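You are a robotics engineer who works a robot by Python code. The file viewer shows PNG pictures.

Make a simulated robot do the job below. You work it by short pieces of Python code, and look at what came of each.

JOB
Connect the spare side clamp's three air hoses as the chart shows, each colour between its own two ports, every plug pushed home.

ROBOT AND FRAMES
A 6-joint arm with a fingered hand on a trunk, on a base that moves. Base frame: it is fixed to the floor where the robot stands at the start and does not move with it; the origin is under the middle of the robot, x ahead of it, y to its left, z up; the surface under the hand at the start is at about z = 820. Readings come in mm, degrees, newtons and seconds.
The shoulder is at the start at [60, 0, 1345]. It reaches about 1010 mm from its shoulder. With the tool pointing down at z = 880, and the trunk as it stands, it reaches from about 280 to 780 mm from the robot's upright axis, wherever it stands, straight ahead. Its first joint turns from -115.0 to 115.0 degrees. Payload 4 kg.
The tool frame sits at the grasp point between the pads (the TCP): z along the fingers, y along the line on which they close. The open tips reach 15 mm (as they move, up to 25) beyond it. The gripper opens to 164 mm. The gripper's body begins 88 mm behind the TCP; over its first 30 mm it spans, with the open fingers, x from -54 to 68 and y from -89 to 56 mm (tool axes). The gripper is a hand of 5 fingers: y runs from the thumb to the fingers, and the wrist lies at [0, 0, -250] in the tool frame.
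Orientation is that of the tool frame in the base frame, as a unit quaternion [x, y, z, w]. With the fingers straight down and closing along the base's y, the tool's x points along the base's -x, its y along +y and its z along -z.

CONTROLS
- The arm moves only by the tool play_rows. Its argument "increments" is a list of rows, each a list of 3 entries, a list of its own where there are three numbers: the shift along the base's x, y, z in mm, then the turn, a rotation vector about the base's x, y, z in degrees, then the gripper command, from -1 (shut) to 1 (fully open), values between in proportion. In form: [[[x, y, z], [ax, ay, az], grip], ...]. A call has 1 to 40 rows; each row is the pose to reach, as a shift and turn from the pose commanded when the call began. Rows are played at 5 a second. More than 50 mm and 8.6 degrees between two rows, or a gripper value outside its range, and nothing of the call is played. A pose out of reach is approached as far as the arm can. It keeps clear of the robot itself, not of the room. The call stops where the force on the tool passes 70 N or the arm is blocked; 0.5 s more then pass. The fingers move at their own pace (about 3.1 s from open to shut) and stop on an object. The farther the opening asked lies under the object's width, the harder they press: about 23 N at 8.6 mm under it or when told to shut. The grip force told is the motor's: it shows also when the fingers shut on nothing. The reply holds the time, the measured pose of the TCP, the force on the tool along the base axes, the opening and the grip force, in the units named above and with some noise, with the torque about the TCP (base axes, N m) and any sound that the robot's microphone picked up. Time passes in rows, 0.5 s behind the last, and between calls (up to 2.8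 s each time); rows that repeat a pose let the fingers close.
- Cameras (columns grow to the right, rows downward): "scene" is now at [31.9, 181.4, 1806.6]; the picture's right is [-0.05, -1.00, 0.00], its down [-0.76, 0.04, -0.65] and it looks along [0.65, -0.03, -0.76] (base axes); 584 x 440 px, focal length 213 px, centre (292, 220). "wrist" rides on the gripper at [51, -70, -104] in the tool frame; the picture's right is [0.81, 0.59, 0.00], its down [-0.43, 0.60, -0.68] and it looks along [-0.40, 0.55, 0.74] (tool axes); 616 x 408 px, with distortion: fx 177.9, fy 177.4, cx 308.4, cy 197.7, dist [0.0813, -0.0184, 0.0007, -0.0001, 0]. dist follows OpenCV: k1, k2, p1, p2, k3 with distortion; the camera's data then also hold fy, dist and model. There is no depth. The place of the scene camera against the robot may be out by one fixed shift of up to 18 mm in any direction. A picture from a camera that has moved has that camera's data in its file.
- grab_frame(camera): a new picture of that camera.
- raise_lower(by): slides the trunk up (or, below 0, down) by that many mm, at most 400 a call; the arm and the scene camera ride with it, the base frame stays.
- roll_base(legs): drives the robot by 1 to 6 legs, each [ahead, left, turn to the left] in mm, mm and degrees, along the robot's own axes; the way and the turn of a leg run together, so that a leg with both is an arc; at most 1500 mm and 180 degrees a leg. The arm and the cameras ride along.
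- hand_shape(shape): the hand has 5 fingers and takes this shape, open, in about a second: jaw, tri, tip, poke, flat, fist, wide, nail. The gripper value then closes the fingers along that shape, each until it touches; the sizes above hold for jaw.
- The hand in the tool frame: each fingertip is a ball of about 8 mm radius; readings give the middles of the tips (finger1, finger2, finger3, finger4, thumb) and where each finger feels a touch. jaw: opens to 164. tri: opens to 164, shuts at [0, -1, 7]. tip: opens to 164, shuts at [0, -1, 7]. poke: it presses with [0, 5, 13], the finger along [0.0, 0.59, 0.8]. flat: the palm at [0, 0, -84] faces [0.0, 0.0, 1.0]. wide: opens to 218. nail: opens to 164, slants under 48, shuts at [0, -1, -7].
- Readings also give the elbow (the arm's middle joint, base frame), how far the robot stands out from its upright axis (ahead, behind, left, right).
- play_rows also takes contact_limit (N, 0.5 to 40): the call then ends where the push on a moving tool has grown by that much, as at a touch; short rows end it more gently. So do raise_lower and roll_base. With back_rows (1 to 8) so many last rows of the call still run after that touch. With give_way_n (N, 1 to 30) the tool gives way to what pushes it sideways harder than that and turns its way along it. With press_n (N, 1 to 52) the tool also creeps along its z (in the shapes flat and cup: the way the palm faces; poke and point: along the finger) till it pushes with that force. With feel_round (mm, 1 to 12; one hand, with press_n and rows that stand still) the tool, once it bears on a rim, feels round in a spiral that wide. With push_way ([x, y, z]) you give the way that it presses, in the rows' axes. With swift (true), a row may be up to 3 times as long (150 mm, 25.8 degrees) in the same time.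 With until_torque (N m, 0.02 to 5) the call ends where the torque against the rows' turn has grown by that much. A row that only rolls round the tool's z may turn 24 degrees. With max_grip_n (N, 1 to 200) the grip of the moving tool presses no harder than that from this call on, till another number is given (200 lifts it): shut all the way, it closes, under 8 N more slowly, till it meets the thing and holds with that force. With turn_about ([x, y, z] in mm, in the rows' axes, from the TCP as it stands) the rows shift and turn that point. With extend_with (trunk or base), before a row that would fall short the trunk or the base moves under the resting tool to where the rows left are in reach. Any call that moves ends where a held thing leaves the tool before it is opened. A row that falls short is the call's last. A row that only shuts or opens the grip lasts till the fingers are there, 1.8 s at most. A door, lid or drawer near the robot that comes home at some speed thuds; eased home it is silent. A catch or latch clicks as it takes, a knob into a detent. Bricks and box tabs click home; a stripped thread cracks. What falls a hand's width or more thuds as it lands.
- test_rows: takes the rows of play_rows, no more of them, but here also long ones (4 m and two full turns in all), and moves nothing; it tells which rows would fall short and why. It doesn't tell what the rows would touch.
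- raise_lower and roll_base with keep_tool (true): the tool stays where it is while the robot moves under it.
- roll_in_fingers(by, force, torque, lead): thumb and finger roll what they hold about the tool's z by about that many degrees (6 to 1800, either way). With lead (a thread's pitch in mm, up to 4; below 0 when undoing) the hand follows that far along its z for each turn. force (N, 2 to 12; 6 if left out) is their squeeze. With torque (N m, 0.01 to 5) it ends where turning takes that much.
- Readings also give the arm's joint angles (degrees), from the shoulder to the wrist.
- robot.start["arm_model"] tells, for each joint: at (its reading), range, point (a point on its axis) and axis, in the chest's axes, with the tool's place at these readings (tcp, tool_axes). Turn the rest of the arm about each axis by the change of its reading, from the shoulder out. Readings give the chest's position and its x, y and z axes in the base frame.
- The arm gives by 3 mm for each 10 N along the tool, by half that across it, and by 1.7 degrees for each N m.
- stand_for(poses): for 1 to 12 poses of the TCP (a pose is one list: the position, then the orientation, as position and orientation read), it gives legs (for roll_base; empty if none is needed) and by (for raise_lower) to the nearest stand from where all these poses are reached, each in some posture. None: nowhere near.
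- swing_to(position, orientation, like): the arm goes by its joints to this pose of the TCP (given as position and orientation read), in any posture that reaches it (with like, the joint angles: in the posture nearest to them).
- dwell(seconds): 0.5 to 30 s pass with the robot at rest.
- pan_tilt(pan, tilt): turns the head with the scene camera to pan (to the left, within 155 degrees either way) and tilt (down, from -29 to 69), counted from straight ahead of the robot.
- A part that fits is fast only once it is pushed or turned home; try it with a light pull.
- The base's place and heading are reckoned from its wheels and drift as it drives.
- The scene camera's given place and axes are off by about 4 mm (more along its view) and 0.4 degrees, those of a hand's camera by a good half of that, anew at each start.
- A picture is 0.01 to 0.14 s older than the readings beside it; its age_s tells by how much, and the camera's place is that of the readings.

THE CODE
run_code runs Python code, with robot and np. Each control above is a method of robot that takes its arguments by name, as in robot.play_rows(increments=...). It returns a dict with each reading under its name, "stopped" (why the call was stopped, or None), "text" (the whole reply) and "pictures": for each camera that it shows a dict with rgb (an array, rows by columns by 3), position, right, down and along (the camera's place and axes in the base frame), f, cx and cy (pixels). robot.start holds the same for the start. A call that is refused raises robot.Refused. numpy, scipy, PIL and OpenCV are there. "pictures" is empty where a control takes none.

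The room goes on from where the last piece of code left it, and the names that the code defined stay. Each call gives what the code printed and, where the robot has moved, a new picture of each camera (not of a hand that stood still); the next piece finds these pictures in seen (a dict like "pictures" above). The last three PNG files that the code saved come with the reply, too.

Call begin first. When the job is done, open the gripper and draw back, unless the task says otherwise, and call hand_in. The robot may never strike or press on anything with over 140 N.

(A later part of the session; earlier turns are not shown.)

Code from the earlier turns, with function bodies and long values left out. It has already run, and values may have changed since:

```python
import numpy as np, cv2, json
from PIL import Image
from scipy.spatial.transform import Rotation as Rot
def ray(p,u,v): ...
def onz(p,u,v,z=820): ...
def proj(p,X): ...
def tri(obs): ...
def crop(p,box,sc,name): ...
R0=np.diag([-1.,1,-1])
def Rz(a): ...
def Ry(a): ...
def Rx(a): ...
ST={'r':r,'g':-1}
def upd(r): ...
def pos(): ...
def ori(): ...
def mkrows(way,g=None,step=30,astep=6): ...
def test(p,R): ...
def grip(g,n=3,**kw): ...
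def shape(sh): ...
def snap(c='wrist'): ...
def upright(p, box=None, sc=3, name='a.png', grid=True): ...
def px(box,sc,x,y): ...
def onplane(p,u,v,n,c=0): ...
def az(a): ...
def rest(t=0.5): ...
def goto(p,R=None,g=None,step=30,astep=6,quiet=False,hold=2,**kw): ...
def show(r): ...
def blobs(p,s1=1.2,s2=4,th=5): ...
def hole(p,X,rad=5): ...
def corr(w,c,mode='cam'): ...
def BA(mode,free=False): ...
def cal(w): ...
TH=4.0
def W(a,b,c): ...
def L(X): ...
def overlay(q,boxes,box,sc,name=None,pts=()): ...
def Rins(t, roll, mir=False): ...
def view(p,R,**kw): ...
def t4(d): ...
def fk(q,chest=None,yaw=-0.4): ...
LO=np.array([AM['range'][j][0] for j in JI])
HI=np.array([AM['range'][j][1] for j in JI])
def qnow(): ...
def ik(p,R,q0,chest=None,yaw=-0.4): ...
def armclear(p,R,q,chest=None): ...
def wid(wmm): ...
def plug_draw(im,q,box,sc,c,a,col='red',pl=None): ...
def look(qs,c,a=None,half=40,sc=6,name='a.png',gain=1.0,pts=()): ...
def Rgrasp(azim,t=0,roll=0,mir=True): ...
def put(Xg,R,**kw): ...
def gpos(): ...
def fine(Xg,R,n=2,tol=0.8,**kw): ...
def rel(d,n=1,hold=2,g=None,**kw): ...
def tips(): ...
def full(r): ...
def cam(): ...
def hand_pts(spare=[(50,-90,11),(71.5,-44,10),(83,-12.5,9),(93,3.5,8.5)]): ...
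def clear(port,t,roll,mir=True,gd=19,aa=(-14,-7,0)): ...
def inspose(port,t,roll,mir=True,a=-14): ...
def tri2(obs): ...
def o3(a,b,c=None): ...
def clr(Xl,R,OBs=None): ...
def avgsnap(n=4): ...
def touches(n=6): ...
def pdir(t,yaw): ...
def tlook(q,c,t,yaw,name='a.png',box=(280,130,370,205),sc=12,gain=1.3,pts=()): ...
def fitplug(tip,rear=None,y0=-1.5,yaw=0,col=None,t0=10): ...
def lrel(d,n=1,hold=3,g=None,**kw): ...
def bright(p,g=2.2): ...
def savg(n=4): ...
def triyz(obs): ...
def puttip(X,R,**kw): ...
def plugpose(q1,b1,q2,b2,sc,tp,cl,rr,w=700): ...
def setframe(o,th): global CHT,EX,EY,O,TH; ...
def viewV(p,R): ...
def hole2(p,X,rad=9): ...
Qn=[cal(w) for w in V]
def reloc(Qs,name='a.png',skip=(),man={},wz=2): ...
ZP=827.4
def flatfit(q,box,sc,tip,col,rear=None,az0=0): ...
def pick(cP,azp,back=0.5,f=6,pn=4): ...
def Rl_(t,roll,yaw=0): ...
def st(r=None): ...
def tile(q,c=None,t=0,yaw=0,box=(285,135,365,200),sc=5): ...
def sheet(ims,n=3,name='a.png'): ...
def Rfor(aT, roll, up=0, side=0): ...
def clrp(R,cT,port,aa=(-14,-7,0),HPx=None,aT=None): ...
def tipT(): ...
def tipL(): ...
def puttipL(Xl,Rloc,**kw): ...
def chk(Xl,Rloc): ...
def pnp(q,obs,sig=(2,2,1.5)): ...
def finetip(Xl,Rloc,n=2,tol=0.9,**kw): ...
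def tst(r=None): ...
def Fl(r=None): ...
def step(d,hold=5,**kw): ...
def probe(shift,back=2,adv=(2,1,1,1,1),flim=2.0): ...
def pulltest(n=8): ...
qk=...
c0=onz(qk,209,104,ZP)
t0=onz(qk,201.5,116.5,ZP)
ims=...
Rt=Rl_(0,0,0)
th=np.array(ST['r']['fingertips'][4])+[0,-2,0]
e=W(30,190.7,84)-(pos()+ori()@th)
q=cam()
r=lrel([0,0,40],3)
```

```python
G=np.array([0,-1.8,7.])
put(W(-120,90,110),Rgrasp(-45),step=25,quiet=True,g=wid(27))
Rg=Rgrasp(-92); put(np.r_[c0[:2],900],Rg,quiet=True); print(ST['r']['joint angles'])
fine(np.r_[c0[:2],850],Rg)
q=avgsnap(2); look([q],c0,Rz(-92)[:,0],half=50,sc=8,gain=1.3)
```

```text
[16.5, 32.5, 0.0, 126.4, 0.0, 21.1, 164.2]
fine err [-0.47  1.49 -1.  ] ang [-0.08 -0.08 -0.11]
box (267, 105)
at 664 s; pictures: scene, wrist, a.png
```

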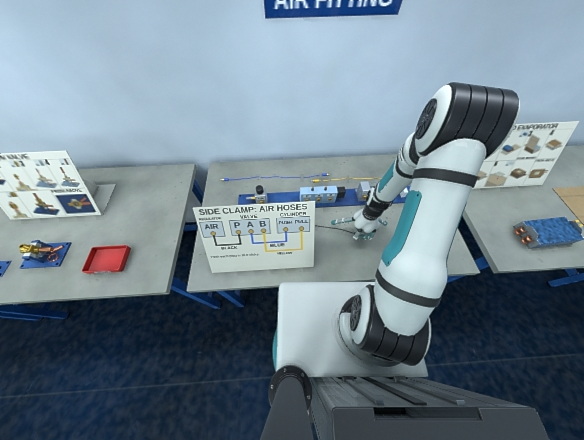

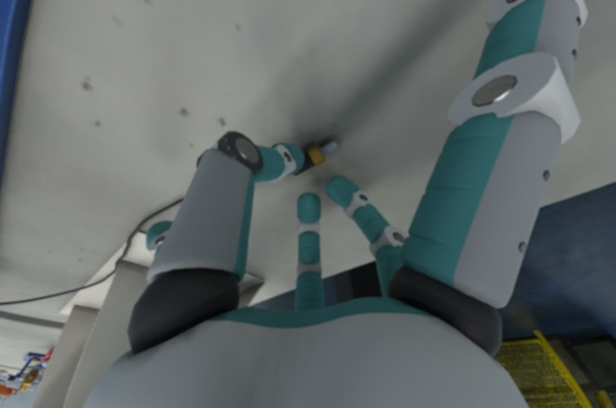

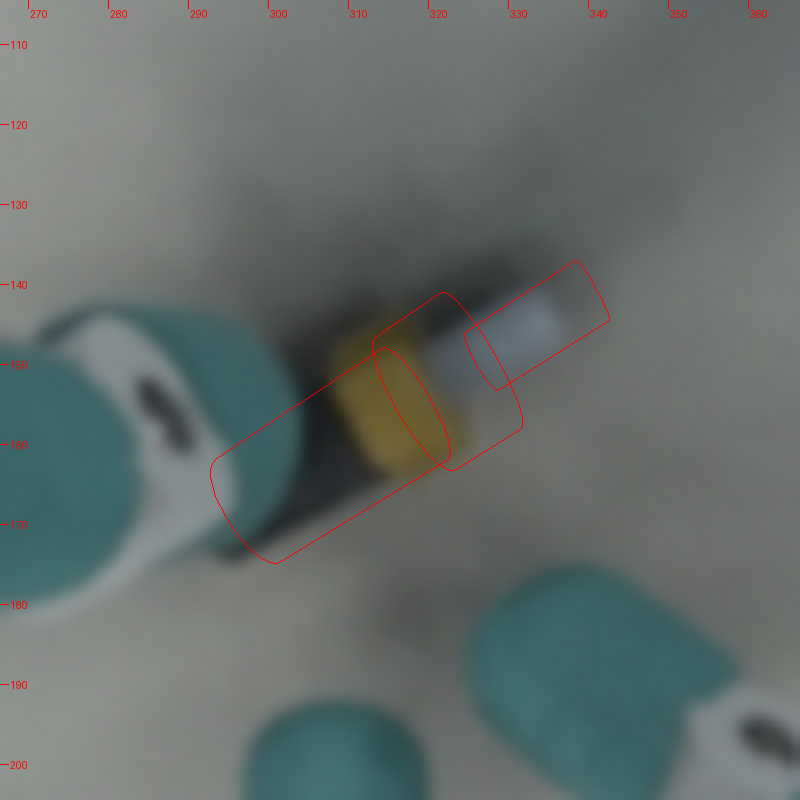

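```python
cP,a,azp=flatfit(q,(267,105),8,(548,313),(398,398),(207,518))
look([q],cP,a,half=50,sc=8,gain=1.3,name='b.png')
pick(cP,azp)
q=avgsnap(2); tlook(q,[0.5,-1.5,8.5],0,0); print(ST['r']['joint angles'])
```

```text
c [522.69 149.17 827.4 ] [-164.12   63.52  -43.1 ] az -93.7 res [-0.59  0.05  0.88 -0.08 -0.28  0.  ]
box (262, 107) 
fine err [0.29 1.03 0.1 ] ang [ 0.08 -0.08  0.1 ]
t 669.5 pos [522.9, 151.5, 836.0] F [0.5, 0.2, 0.0] T [-0.01, 0.02, -0.05] w 26.8 gf 0.0 q [15.3, 44.0, 0.0, 122.3, 0.1, 13.7, 167.0] STOP stopped in row 11: the force on the tool changed by as much as was asked; the commanded pose now lies on the row's line, as far along as the tool got
   >> stopped in row 11: the force on the tool changed by as much as was asked; the commanded pose now lies on the row's line, as far along as the tool got
[1.99 1.73 1.6 ] [[113.4, -36.0, -11.9], [12.6, 16.6, 7.3], [-12.5, 17.4, 5.7], [-112.8, -37.3, -10.8], [-0.2, -20.0, 5.4]]
time: 672.3 | position: [523.1, 151.4, 836.1] | mean force: [-0.24, -0.34, 3.55] | torque: [0.0, -0.02, 0.02] | gripper_width: 10.8 | finger_force: 6.4 | fingertips: [[88.7, -29.0, 4.8], [8.0, 11.9, 7.4], [-7.2, 11.3, 6.5], [-90.1, -29.1, 4.3], [-1.0, -13.4, 7.6]] | touch: [-, [7.6, 5.7, 9.5], [-5.9, 5.5, 7.3], -, [-0.6, -7.9, 7.8]] | joint angles: [15.4, 44.0, 0.0, 122.3, 0.1, 13.7, 166.9]
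t 673.6 pos [522.9, 150.5, 850.4] F [-0.38, -0.32, -0.3] T [0.04, -0.01, 0.03] w 10.7 gf 6.3 q [15.3, 41.7, 0.0, 123.1, 0.1, 15.1, 167.0] STOP None
   >> touch: [-, [7.1, 5.7, 8.4], [-5.7, 5.9, 8.2], -, [-0.2, -8.7, 7.7]]
time: 673.6 | position: [522.9, 150.5, 850.4] | mean force: [-0.38, -0.32, -0.3] | torque: [0.04, -0.01, 0.03] | gripper_width: 10.7 | finger_force: 6.3 | fingertips: [[88.7, -29.0, 4.8], [8.0, 11.9, 7.4], [-7.2, 11.3, 6.5], [-89.4, -28.7, 3.7], [-1.0, -13.4, 7.6]] | touch: [-, [7.1, 5.7, 8.4], [-5.7, 5.9, 8.2], -, [-0.2, -8.7, 7.7]] | joint angles: [15.3, 41.7, 0.0, 123.1, 0.1, 15.1, 167.0]
[15.3, 41.7, 0.0, 123.1, 0.1, 15.1, 167.0]
at 674 s; pictures: scene, wrist, b.png, a.png
```

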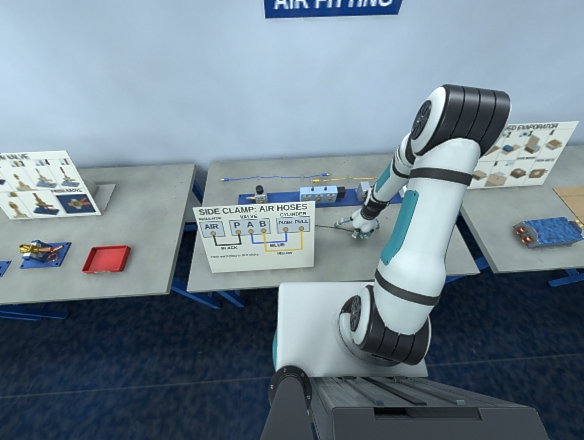

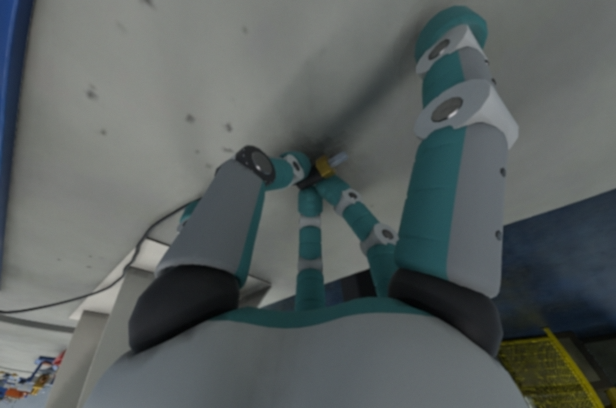

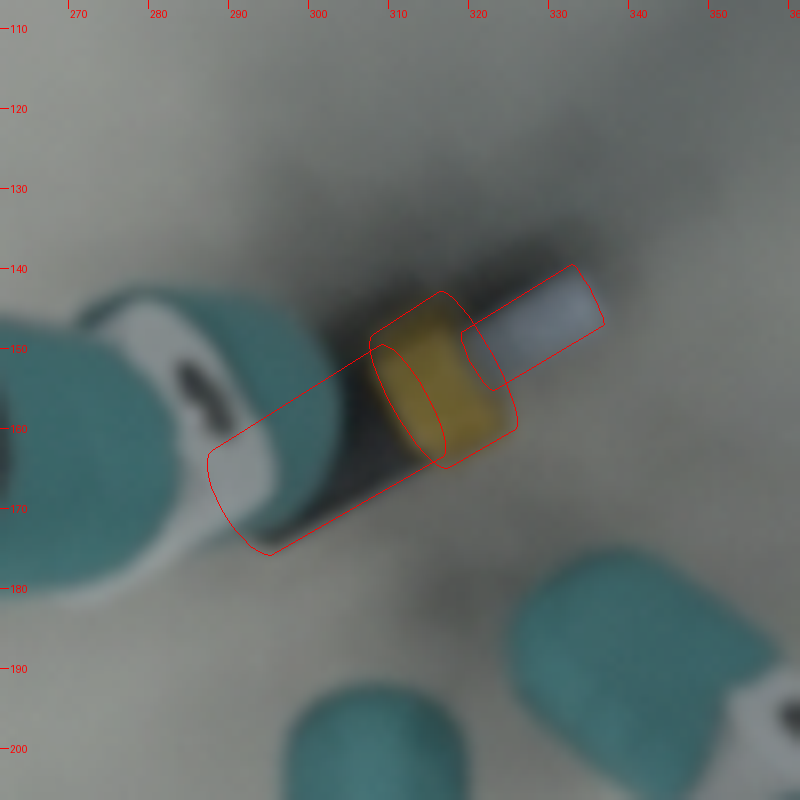

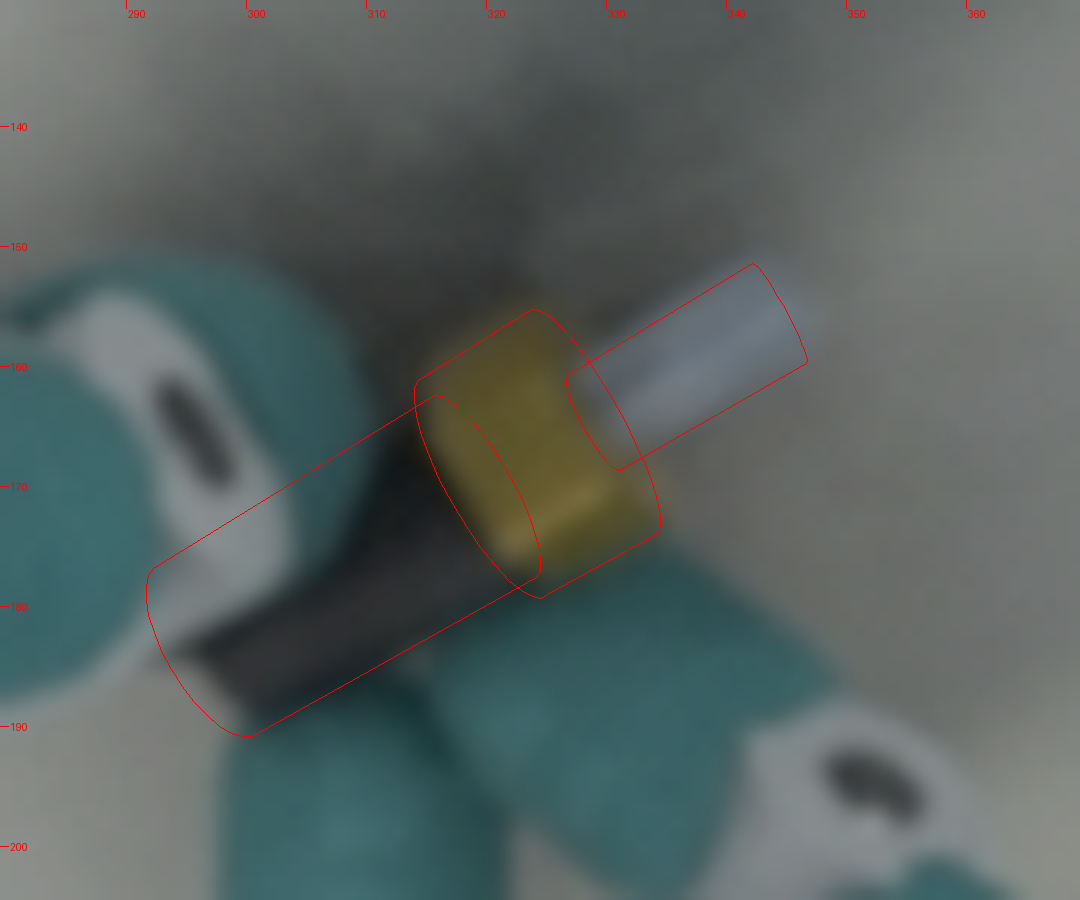

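```python
r=rest(0.5); full(r)
q=avgsnap(); s=savg()
Image.fromarray(s['rgb']).resize((1168,880),Image.BICUBIC).save('s.png')
Image.fromarray(q['rgb']).resize((1232,816),Image.BICUBIC).save('w.png')
tlook(q,(0.8,-1.5,8.7),0,0)
```

```text
time: 674.1 | position: [523.0, 150.4, 850.4] | mean force: [-0.09, 0.3, -0.04] | torque: [-0.01, -0.03, 0.0] | gripper_width: 10.7 | finger_force: 5.9 | fingertips: [[88.7, -29.0, 4.8], [8.0, 11.9, 7.4], [-7.2, 11.3, 6.5], [-89.4, -28.7, 3.7], [-1.0, -13.4, 7.6]] | touch: [-, [6.9, 5.8, 8.3], [-6.1, 4.9, 7.7], -, [-0.2, -8.3, 7.4]] | joint angles: [15.3, 41.7, 0.0, 123.1, 0.1, 15.1, 167.0]
at 674 s; pictures: scene, wrist, s.png, w.png, a.png
```

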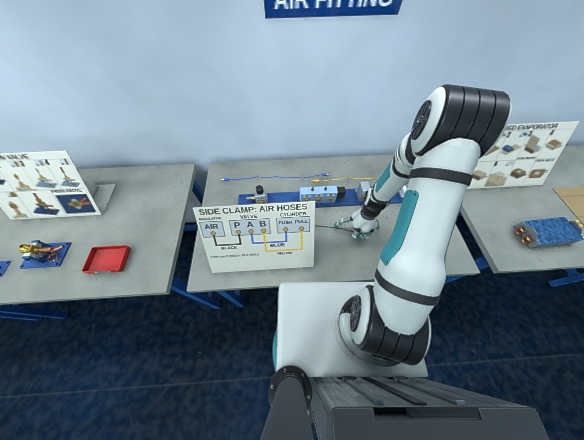

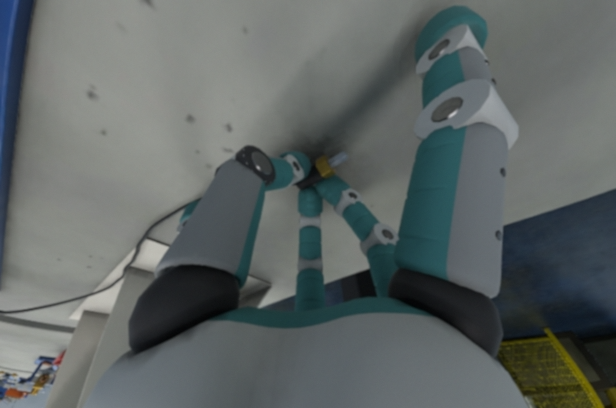

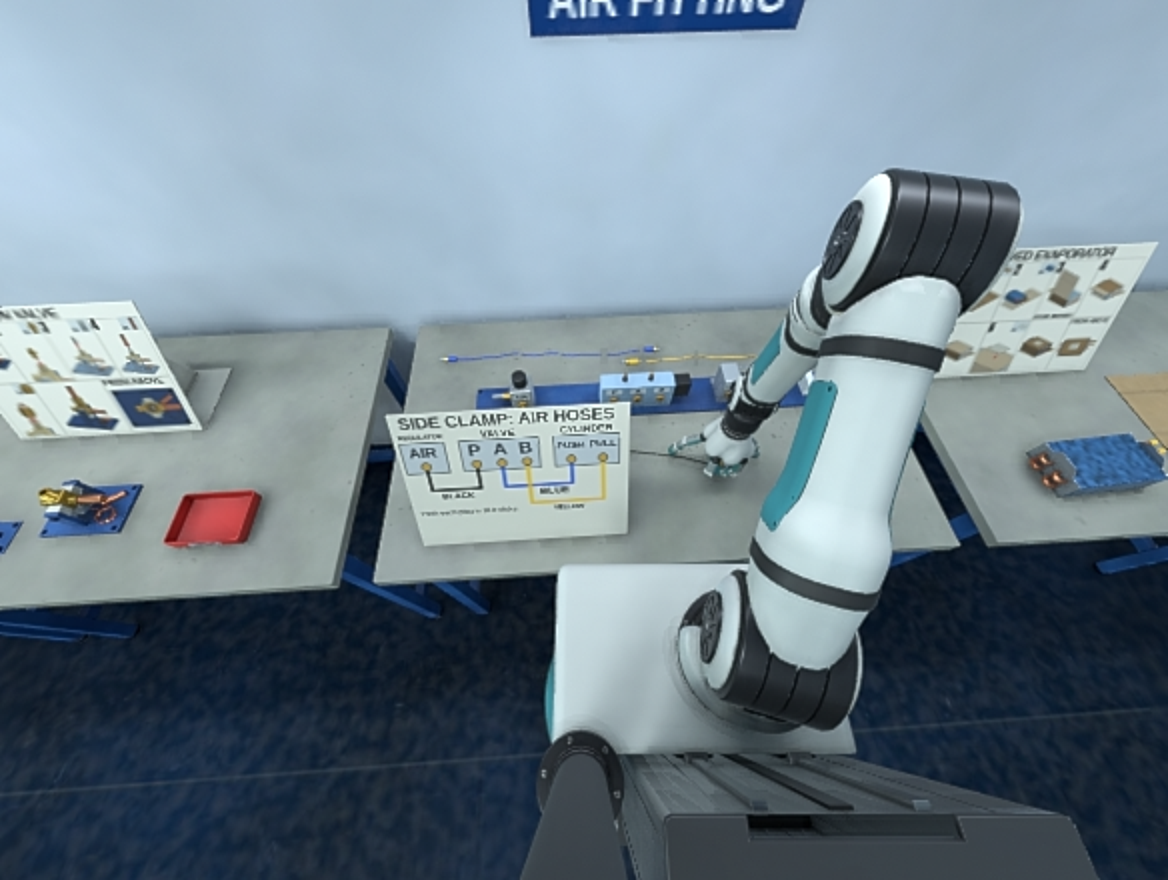

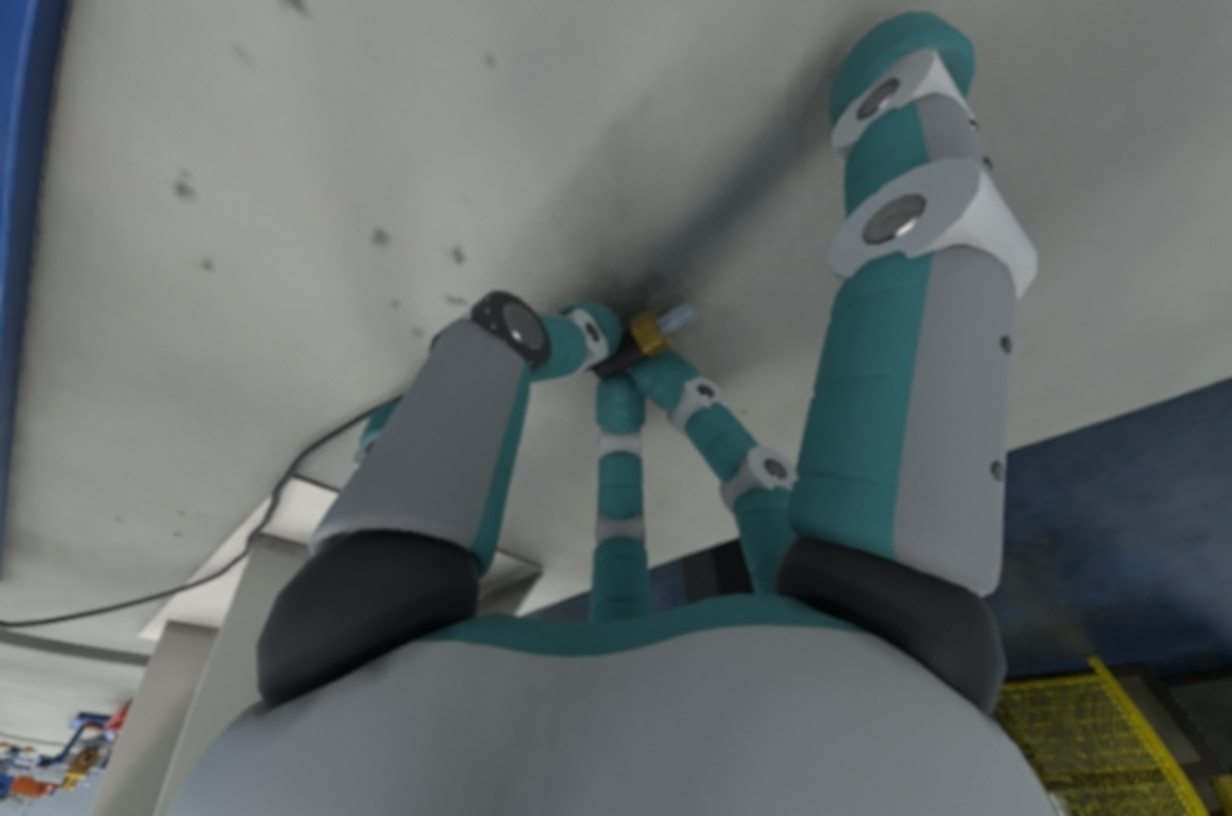

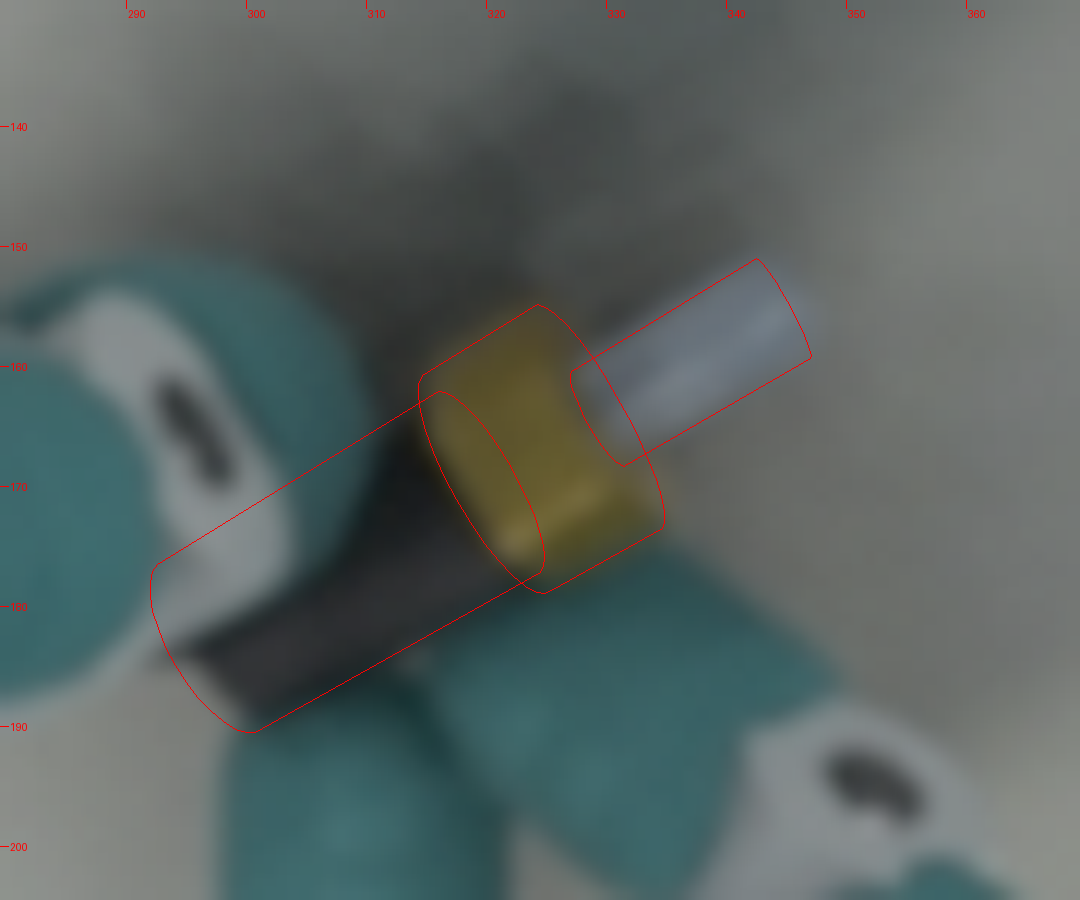

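```python
cT=np.array([0.8,-1.5,8.7]); aT=pdir(0,0)
def chkG(Xl,Rw):
    p=W(*Xl)-Rw@G; qq,e=ik(p,Rw,qnow(),yaw=-1); return round(float(armclear(p,Rw,qq))),round(e,1),qq.round(0),clr(np.array(Xl,float),Rz(TH).T@Rw).round(0)
for roll in (0,10,15,20):
    print(roll,chkG((39,190.7,72),Rl_(30,roll)))
print(chkG((-33,275.8,0),Rl_(30,25)),chkG((-15,275.8,0),Rl_(30,25)))
print(chkG((-90,150,110),Rl_(0,0)),chkG((-20,190,110),Rl_(30,15)))
```

```text
0 (81, np.float64(0.0), array([ -2.,  36., 116., -10.,  -2.,  99.]), array([80., 11.,  3., 39.,  2., 99.]))
10 (107, np.float64(0.0), array([  2.,  37., 116., -80., -12., 170.]), array([81.,  9.,  2., 40.,  4., 99.]))
15 (115, np.float64(1.6), array([  5.,  38., 115., -82., -17., 172.]), array([82.,  9.,  1., 40.,  5., 99.]))
20 (122, np.float64(4.5), array([  7.,  39., 115., -82., -22., 172.]), array([82.,  8.,  0., 40.,  6., 99.]))
(31, np.float64(0.0), array([ -1.,  46., 124., -49., -31., 146.]), array([ 5., 27., 27., 10., 34., 90.])) (38, np.float64(0.0), array([ -1.,  47., 121., -52., -29., 149.]), array([ 5.,  9., 23., 14., 16., 80.]))
(81, np.float64(0.0), array([  3.,  27., 117.,  -0.,  36.,  84.]), array([49., 99., 99., 99., 99., 99.])) (74, np.float64(0.0), array([  6.,  27., 127., -82., -18., 171.]), array([92., 55., 60., 99., 61., 99.]))
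at 674 s; pictures: none, as the robot has not moved
```

```python
for bs in (190.7,250.6):
  for az in (-40,-25,0,20,40):
    for t_,roll in ((30,0),(30,10),(20,0),(20,10)):
        Xl=np.array([30,bs,71])+Rz(az)[:,0]*10
        c=chkG(Xl,Rl_(t_,roll,az)); print(bs,az,t_,roll,c[0],c[1],c[2],c[3])
```

```text
190.7 -40 30 0 70 29.0 [ -9.  39. 106. -44.  24. 172.] [81. 14.  1.  6.  3. 99.]
190.7 -40 30 10 56 31.8 [ -5.  37. 111. -42.  11. 172.] [81. 13. -0.  1.  5. 99.]
190.7 -40 20 0 109 0.0 [ -8.  40. 105. -35.  25. 165.] [80. 13.  2. 10.  3. 99.]
190.7 -40 20 10 98 0.0 [ -5.  38. 110. -29.  12. 161.] [80. 12.  0.  9.  5. 99.]
190.7 -25 30 0 63 16.0 [ -7.  38. 111. -57.  15. 172.] [81. 12.  2. 21.  2. 99.]
190.7 -25 30 10 67 16.4 [ -3.  36. 114. -56.   3. 172.] [81. 11.  1. 18.  4. 99.]
190.7 -25 20 0 106 0.0 [ -6.  39. 107. -30.  19. 145.] [80. 12.  3. 27.  2. 99.]
190.7 -25 20 10 109 0.0 [ -2.  37. 111.   4.  10. 111.] [80. 11.  1. 26.  4. 99.]
190.7 0 30 0 81 0.0 [ -2.  37. 116. -10.  -2.  99.] [80. 10.  3. 38.  2. 99.]
190.7 0 30 10 107 0.0 [  2.  37. 115. -80. -12. 170.] [81.  9.  1. 39.  3. 99.]
190.7 0 20 0 113 0.0 [ -2.  38. 108.   1.  14.  88.] [79. 10.  3. 44.  2. 99.]
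190.7 0 20 10 124 0.0 [  2.  39. 108.  39.  18.  50.] [80.  9.  2. 45.  4. 99.]
190.7 20 30 0 111 0.0 [  2.  37. 114. -95. -13. 162.] [71. 10.  1. 43.  3. 99.]
190.7 20 30 10 128 3.7 [   7.   40.  111. -103.  -23.  172.] [77.  9.  0. 45.  4. 99.]
190.7 20 20 0 121 0.0 [  0.  39. 107.  27.  18.  42.] [68. 10.  2. 48.  3. 99.]
190.7 20 20 10 139 0.0 [  5.  41. 103.  40.  28.  29.] [73.  8.  1. 50.  5. 99.]
190.7 40 30 0 115 0.0 [   6.   40.  109. -114.  -25.  161.] [60. 10. -1. 38.  3. 99.]
190.7 40 30 10 133 1.2 [   9.   43.  103. -123.  -36.  172.] [65.  9. -2. 41.  5. 99.]
190.7 40 20 0 129 0.0 [  3.  40. 104.  35.  26.  14.] [54. 10.  0. 44.  3. 99.]
190.7 40 20 10 145 0.0 [ 6. 44. 97. 36. 38. 14.] [59.  9. -1. 46.  5. 99.]
250.6 -40 30 0 70 35.1 [-15.  41. 103. -39.  28. 172.] [80. 10. -2.  8.  3. 99.]
250.6 -40 30 10 50 38.8 [-11.  38. 109. -37.  15. 172.] [78.  9. -4.  8.  5. 99.]
250.6 -40 20 0 99 0.0 [-15.  41. 103. -35.  28. 171.] [78.  9. -1. 15.  3. 99.]
250.6 -40 20 10 83 0.7 [-11.  38. 109. -34.  15. 172.] [75.  8. -3. 16.  5. 99.]
250.6 -25 30 0 59 19.9 [-14.  39. 109. -51.  18. 172.] [81.  9. -2. 21.  3. 99.]
250.6 -25 30 10 45 21.3 [-10.  37. 113. -50.   6. 172.] [81.  7. -4. 19.  5. 99.]
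250.6 -25 20 0 94 0.0 [-13.  39. 106. -32.  21. 153.] [80.  8. -1. 27.  3. 99.]
250.6 -25 20 10 85 0.0 [ -9.  38. 110. -11.  10. 133.] [80.  7. -3. 26.  5. 99.]
250.6 0 30 0 54 6.3 [-10.  37. 114. -76.   3. 172.] [81.  8. -2. 38.  5. 99.]
250.6 0 30 10 66 0.0 [ -5.  37. 116. -67.  -8. 163.] [81.  7. -3. 39.  6. 99.]
250.6 0 20 0 93 0.0 [ -9.  38. 108.  -8.  14. 104.] [80.  8. -1. 44.  5. 99.]
250.6 0 20 10 98 0.0 [ -5.  38. 108.  36.  16.  60.] [81.  6. -2. 45.  6. 99.]
250.6 20 30 0 74 0.0 [ -5.  37. 114. -88.  -9. 162.] [81. 10. -3. 43.  6. 99.]
250.6 20 30 10 96 3.6 [ -0.  39. 112. -97. -20. 172.] [81.  8. -5. 45.  7. 99.]
250.6 20 20 0 98 0.0 [ -6.  39. 107.  21.  16.  53.] [76.  9. -1. 48.  7. 99.]
250.6 20 20 10 111 0.0 [ -2.  41. 104.  41.  25.  35.] [80.  8. -3. 50.  8. 99.]
250.6 40 30 0 98 0.0 [  -1.   39.  110. -110.  -21.  163.] [75. 10. -4. 38.  7. 99.]
250.6 40 30 10 116 3.5 [   3.   42.  105. -117.  -32.  172.] [80.  9. -6. 41.  8. 99.]
250.6 40 20 0 107 0.0 [ -4.  40. 105.  33.  23.  21.] [66. 10. -2. 44.  7. 99.]
250.6 40 20 10 125 0.0 [-0. 43. 99. 37. 35. 18.] [70.  9. -5. 46.  8. 99.]
at 674 s; pictures: none, as the robot has not moved
```

```python
print(LO,HI)
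def chain(poses,q0=None):
    qq=qnow() if q0 is None else q0
    for Xl,Rw in poses:
        p=W(*Xl)-Rw@G; qq,e=ik(p,Rw,qq,yaw=-1); print(np.round(Xl),round(float(armclear(p,Rw,qq))),round(e,1),qq.round(0),clr(np.array(Xl,float),Rz(TH).T@Rw).round(0))
chain([((-140,90,60),Rl_(0,0,-60)),((-100,130,100),Rl_(0,5,-30)),((-40,170,110),Rl_(0,12,0)),((38,190.7,90),Rl_(5,12))]+[((38,190.7,71),Rl_(t_,12)) for t_ in (10,15,20,25,30,35)]+[((0,200,100),Rl_(30,18)),((-40,220,80),Rl_(30,25)),((-50,275,30),Rl_(30,25)),((-33,275.8,0),Rl_(30,25)),((-15,275.8,0),Rl_(30,25))])
```

```text
[-112.  -18.    2. -164.  -81. -172.] [112. 155. 147. 164.  81. 172.]
[-140   90   60] 103 0.0 [ 11.  30. 124.  -0.  27. 135.] [77. 99. 99. 99. 99. 99.]
[-100  130  100] 76 0.0 [  8.  27. 120.   9.  32. 101.] [63. 99. 99. 99. 99. 99.]
[-40 170 110] 91 0.0 [  6.  34. 106.  17.  43.  68.] [48. 71. 81. 99. 75. 99.]
[ 38. 191.  90.] 145 0.0 [ 3. 42. 95. 19. 41. 70.] [87. 21. 18. 69. 22. 99.]
[ 38. 191.  71.] 144 0.0 [ 3. 42. 99. 25. 32. 65.] [78.  7.  2. 55.  4. 99.]
[ 38. 191.  71.] 134 0.0 [  3.  40. 104.  32.  25.  57.] [78.  7.  2. 51.  4. 99.]
[ 38. 191.  71.] 125 0.0 [  3.  39. 108.  45.  19.  45.] [79.  8.  2. 47.  4. 99.]
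[ 38. 191.  71.] 117 0.0 [  3.  38. 112.  67.  15.  23.] [79.  8.  1. 44.  4. 99.]
[ 38. 191.  71.] 110 0.0 [  3.  37. 116.  99.  14.  -9.] [80.  8.  1. 41.  4. 99.]
[ 38. 191.  71.] 98 0.0 [  3.  37. 119. 127.  17. -37.] [80.  8.  1. 37.  4. 99.]
[  0 200 100] 82 0.0 [  6.  31. 123.  97.  20.  -6.] [89. 34. 37. 83. 43. 99.]
[-40 220  80] 60 0.0 [  7.  32. 129. 108.  28. -17.] [64. 49. 57. 90. 60. 99.]
[-50 275  30] 30 0.0 [ -1.  40. 129. 129.  30. -33.] [24. 44. 59. 40. 52. 99.]
[-33. 276.   0.] 31 0.0 [ -1.  46. 124. 131.  31. -34.] [ 5. 27. 27. 10. 34. 90.]
[-15. 276.   0.] 38 0.0 [ -1.  47. 121. 128.  29. -31.] [ 5.  9. 23. 14. 16. 80.]
at 674 s; pictures: none, as the robot has not moved
```

```python
def via(poses,step=20,astep=4,**kw):
    for Xl,Rw in poses:
        r=put(W(*Xl),Rw,step=step,astep=astep,quiet=True,hold=1,**kw); st(r)
        if r['stopped']: return False
    return True
via([((-140,90,50),Rl_(0,0,-60)),((-100,130,90),Rl_(0,5,-30)),((-40,170,105),Rl_(0,12,0)),((38,190.7,90),Rl_(8,12))])
rest(0.8); q=avgsnap()
look([q],W(30,190.7,63),half=50,sc=9,gain=1.3,pts=[W(30,190.7,63),W(30,190.7,41),W(30,250.6,63),W(30,250.6,41)])
tlook(q,cT,0,0,name='b.png'); print(qnow())
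```

```text
G [-140.78   89.07   50.69] F [ 0.   0.  -0.1] w 10.7 gf 5.9 f1 [88.7, -29.0, 4.8] touch [None, [6.9, 5.6, 8.4], [-5.1, 6.3, 8.5], None, [-0.2, -7.9, 7.9]]  
G [-99.23 131.99  89.79] F [-0.31 -0.29  0.4 ] w 10.7 gf 6.7 f1 [88.7, -29.0, 4.8] touch [None, [7.6, 5.2, 8.0], [-5.8, 5.8, 7.7], None, [0.6, -8.3, 8.6]]  
G [-39.34 169.61 103.83] F [0.01 0.2  0.  ] w 10.7 gf 5.7 f1 [88.7, -29.0, 4.8] touch [None, [6.4, 6.1, 8.2], [-6.5, 6.6, 8.1], None, [0.0, -8.2, 9.1]]  
G [ 36.13 190.73  91.18] F [-0.3   0.01  1.  ] w 10.7 gf 5.1 f1 [88.7, -29.0, 4.8] touch [None, [7.2, 5.3, 7.5], [-5.8, 5.8, 8.6], None, [-0.1, -7.5, 9.4]]  
box (252, 120) 
[ 2.8 39.9 98.7 21.5 36.3 67.3]
at 683 s; pictures: scene, wrist, a.png, b.png
```

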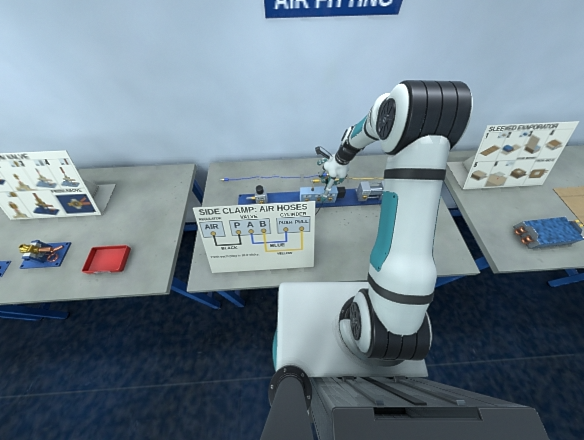

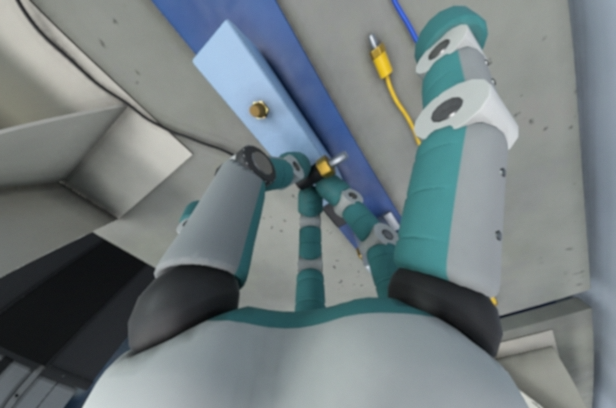

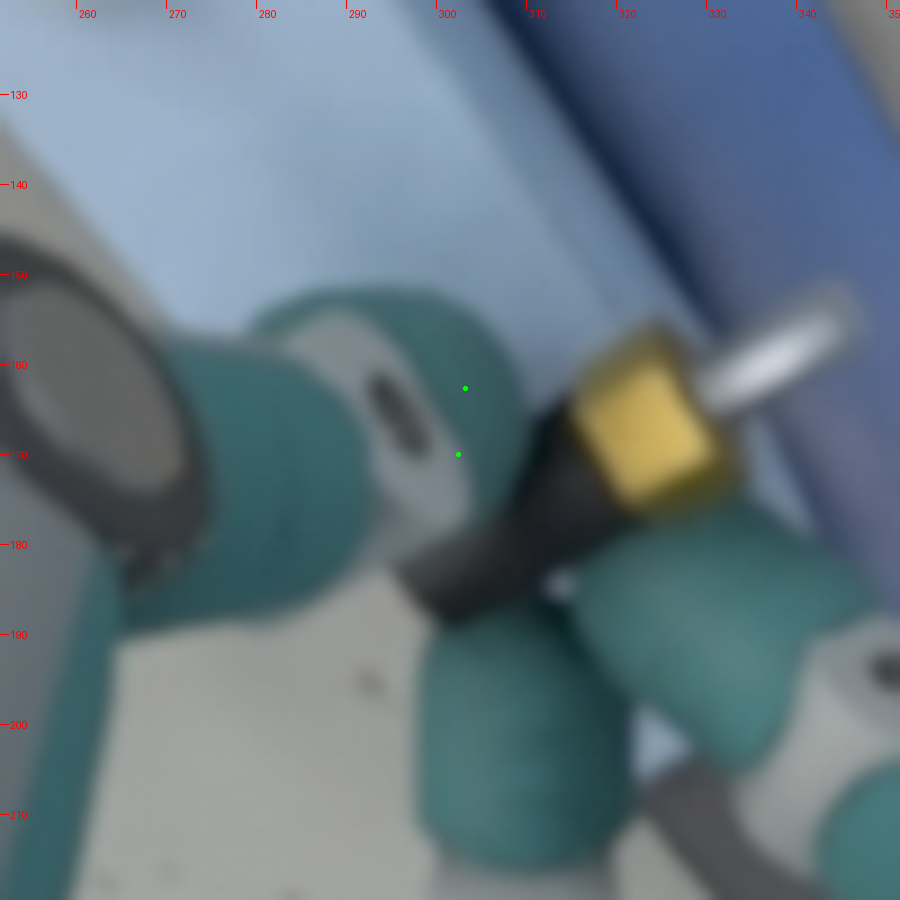

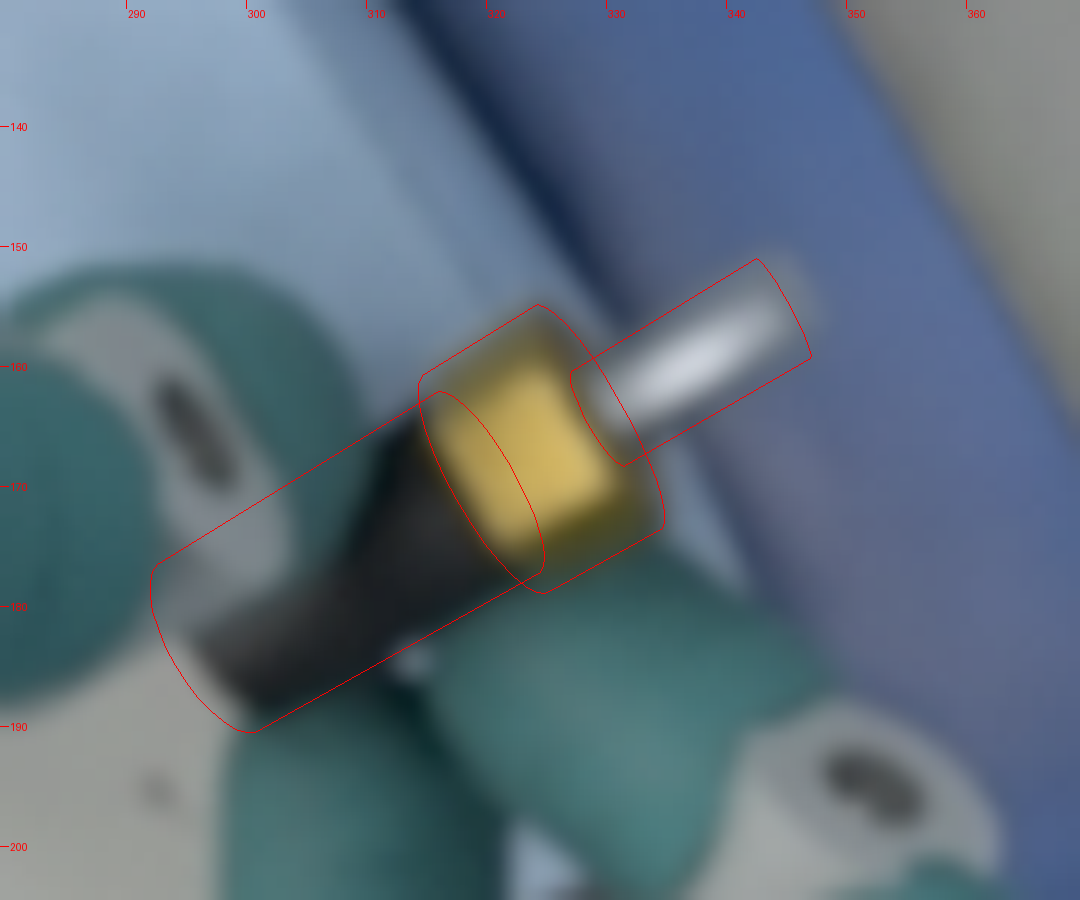

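```python
im1=overlay(q,[((9,135.5,-40),(52,305.5,41))],(180,10,330,160),5,pts=[W(30,250.6,63),W(30,250.6,41)]); im1.save('b.png')
fine(W(39,190.7,77),Rl_(10,12))
r=lrel([0,0,-8],n=8,hold=1,contact_limit=1.5); rest(0.6); st()
sheet([tile(snap(),cT,0,0,sc=8)],n=1)
```

```text
fine err [-0.23  1.35  0.53] ang [ 0.02  0.08 -0.05]
G [ 37.86 190.49  74.93] F [ 0.49 -0.32  1.7 ] w 10.8 gf 6.4 f1 [88.7, -29.0, 4.8] touch [None, [5.4, 6.3, 8.3], [-6.1, 5.7, 7.3], None, [-0.5, -8.2, 8.2]] STOP stopped in row 6: the force on the tool changed by as much as was asked; the commanded pose now lies on the row's line, as far along as the tool got
G [ 37.86 190.49  74.93] F [0.03 0.01 1.17] w 10.8 gf 5.3 f1 [88.7, -29.0, 4.8] touch [None, [6.4, 6.1, 8.2], [-6.6, 6.2, 7.0], None, [0.3, -7.5, 8.1]]
at 688 s; pictures: scene, wrist, b.png, a.png
```

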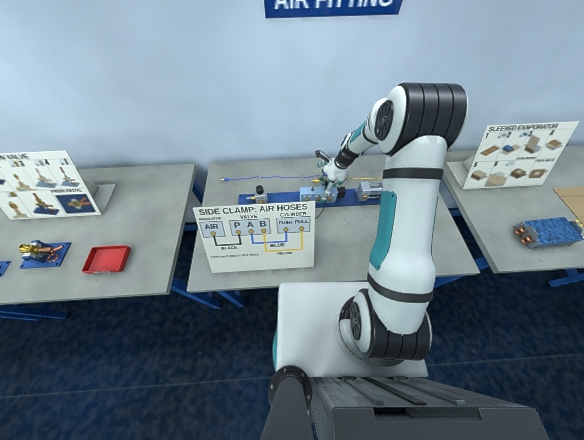

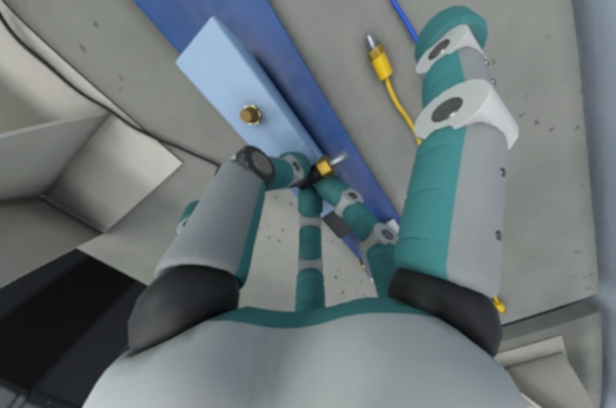

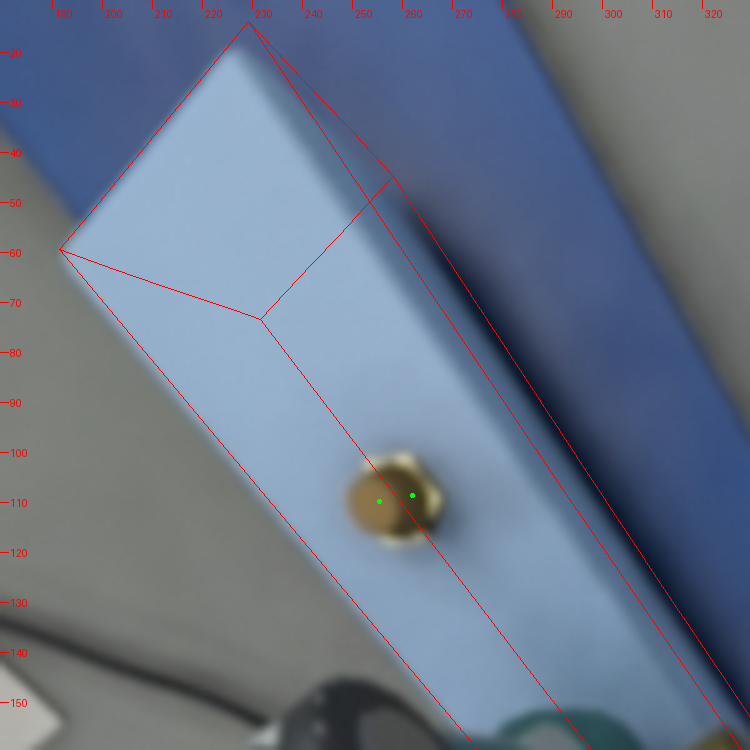

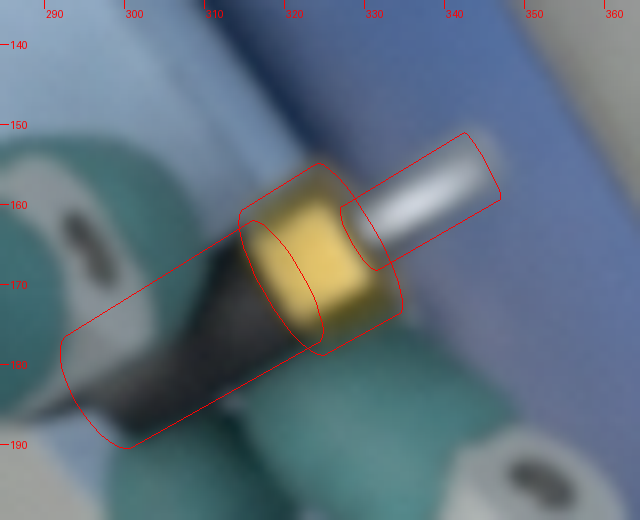

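```python
def turnG(dt,d=(0,0,0),roll=12,az=0,n=3,hold=2):
    # turn about the tool y axis through G (t grows), plus local shift d
    R=ori(); ax=R[:,1]; Rn=Rl_(1,roll,az)@Rl_(0,roll,az).T; rv=Rot.from_matrix(Rn).as_rotvec()*dt
    d=Rz(TH)@np.array(d,float)
    rows=[[list(map(float,d*(i+1)/n)),list(map(float,np.degrees(rv)*(i+1)/n)),float(ST['g'])] for i in range(n)]
    upd(robot.play_rows(increments=rows+[rows[-1]]*hold,turn_about=list(map(float,R@G)),contact_limit=8)); s=ST['r']['stopped']; rest(0.5); st()
    if s: print(s)
ims=[]
for dt,d in [(0,(0,0,-1.2)),(5,(0,0,-0.5)),(5,(0,0,0))]:
    turnG(dt,d); ims.append(tile(snap(),cT,0,0))
sheet(ims)
```

```text
G [ 37.97 190.89  74.43] F [ 0.29 -0.78  2.52] w 10.8 gf 6.5 f1 [88.7, -29.0, 4.8] touch [None, [6.5, 6.3, 7.5], [-6.0, 5.9, 7.2], None, [-0.2, -8.6, 8.3]]  
G [ 38.32 191.68  73.27] F [ 0.67 -0.69  5.27] w 10.8 gf 6.4 f1 [88.7, -29.0, 4.8] touch [None, [5.5, 5.5, 8.0], [-6.0, 6.1, 6.9], None, [-0.4, -8.2, 7.7]]  
G [ 38.77 191.67  73.55] F [-0.9   0.22  4.56] w 10.8 gf 6.4 f1 [88.7, -29.0, 4.8] touch [None, [5.9, 5.8, 8.5], [-5.5, 6.4, 6.8], None, [-0.1, -8.1, 8.1]]
at 693 s; pictures: scene, wrist, a.png
```

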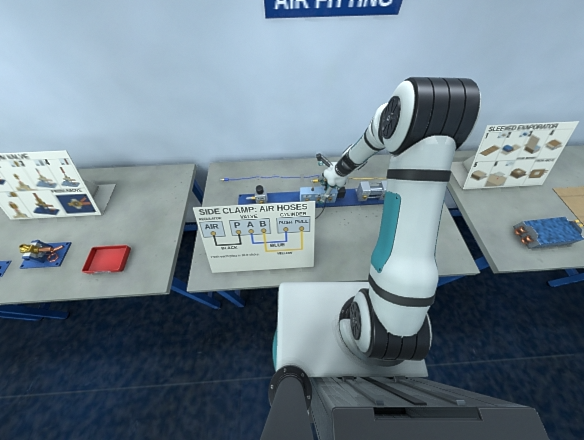

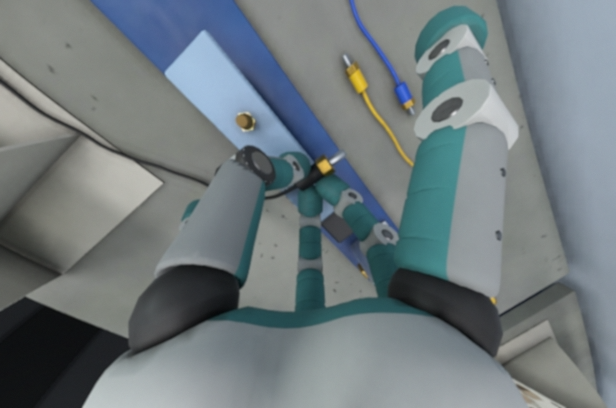

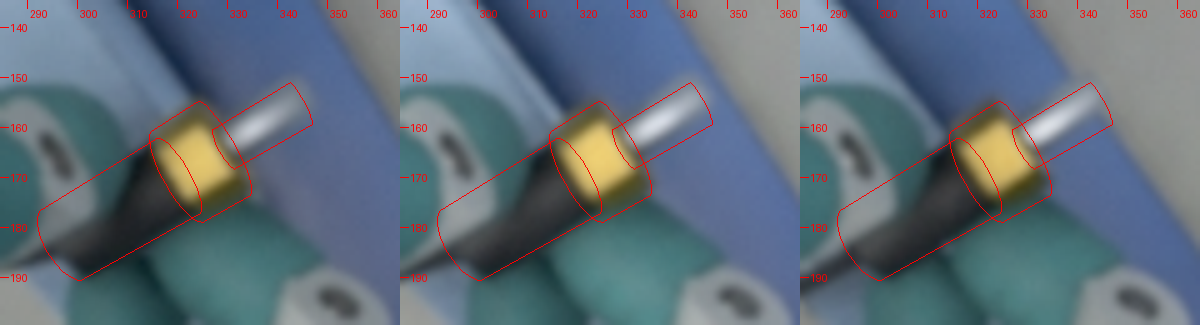

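```python
ims=[]
for f in (4,3):
    grip(-1,n=5,max_grip_n=f); rest(0.5); st(); ims.append(tile(snap(),cT,10,0))
turnG(0,(0,0,-0.8)); ims.append(tile(snap(),cT,10,0))
sheet(ims)
```

```text
G [ 38.78 191.57  73.55] F [-0.4  -0.93  3.59] w 10.9 gf 4.0 f1 [96.7, -31.0, 1.2] touch [None, [6.0, 5.1, 7.8], [-5.6, 5.6, 7.4], None, [-0.4, -7.9, 8.5]]  
G [ 38.89 191.65  73.55] F [-0.24 -0.42  3.47] w 10.4 gf 2.9 f1 [100.8, -31.2, -1.2] touch [None, [6.3, 6.0, 8.0], [-6.2, 6.6, 6.7], None, [0.0, -9.1, 8.3]]  
G [ 38.89 191.65  73.55] F [-0.42 -0.93  2.9 ] w 10.4 gf 2.9 f1 [100.8, -31.2, -1.2] touch [None, [6.0, 5.8, 8.2], [-5.8, 5.7, 7.1], None, [0.5, -9.1, 7.6]]
at 698 s; pictures: scene, wrist, a.png
```

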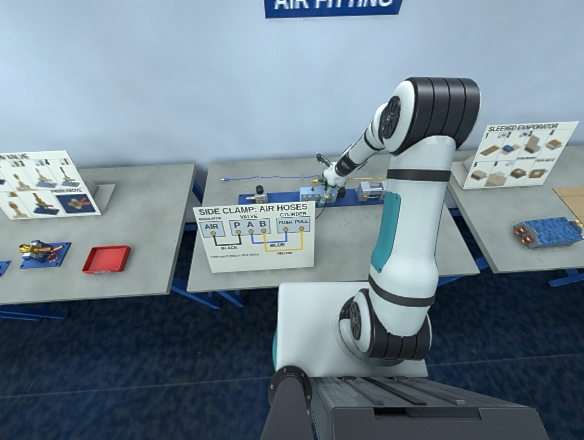

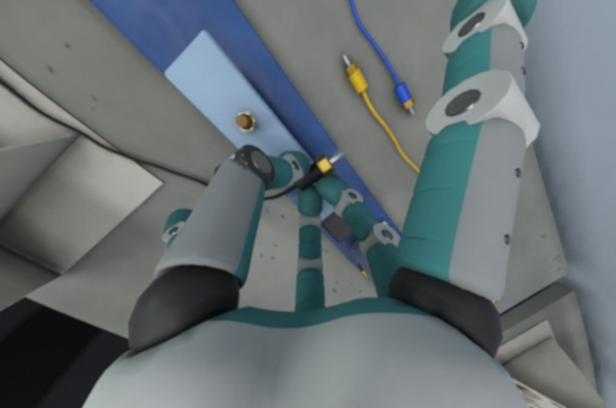

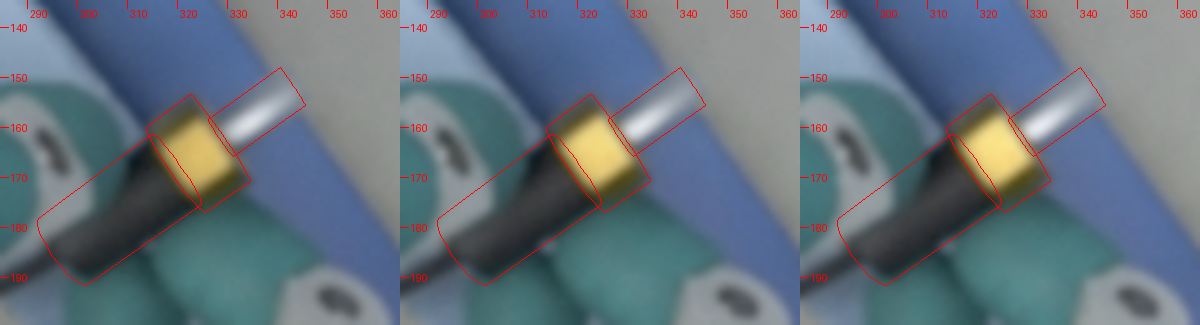

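```python
ims=[]
for dt,d in [(0,(0,0,-1.2)),(5,(0,0,-0.5)),(5,(0,0,-0.5))]:
    turnG(dt,d); ims.append(tile(snap(),cT,15,0))
sheet(ims); print(qnow())
```

```text
G [ 38.17 188.69  72.36] F [0.41 0.56 3.85] w 10.1 gf 3.4 f1 [100.8, -31.2, -1.2] touch [None, [6.4, 5.0, 10.4], [-6.8, 5.1, 6.7], None, [0.5, -9.3, 7.6]]  
G [ 40.54 190.65  71.08] F [1.23 0.07 3.47] w 10.0 gf 3.7 f1 [100.8, -31.2, -1.2] touch [None, [7.0, 5.5, 9.4], [-6.3, 3.5, 7.2], None, [0.0, -9.6, 6.8]]  
G [ 37.81 191.73  71.26] F [0.84 0.28 2.24] w 10.5 gf 3.3 f1 [100.8, -31.2, -1.2] touch [None, [6.9, 4.6, 8.5], [-5.5, 4.7, 4.7], None, [0.2, -9.0, 6.6]]  
[  3.3  37.1 116.  100.2  14.2 -10.5]
at 704 s; pictures: scene, wrist, a.png
```

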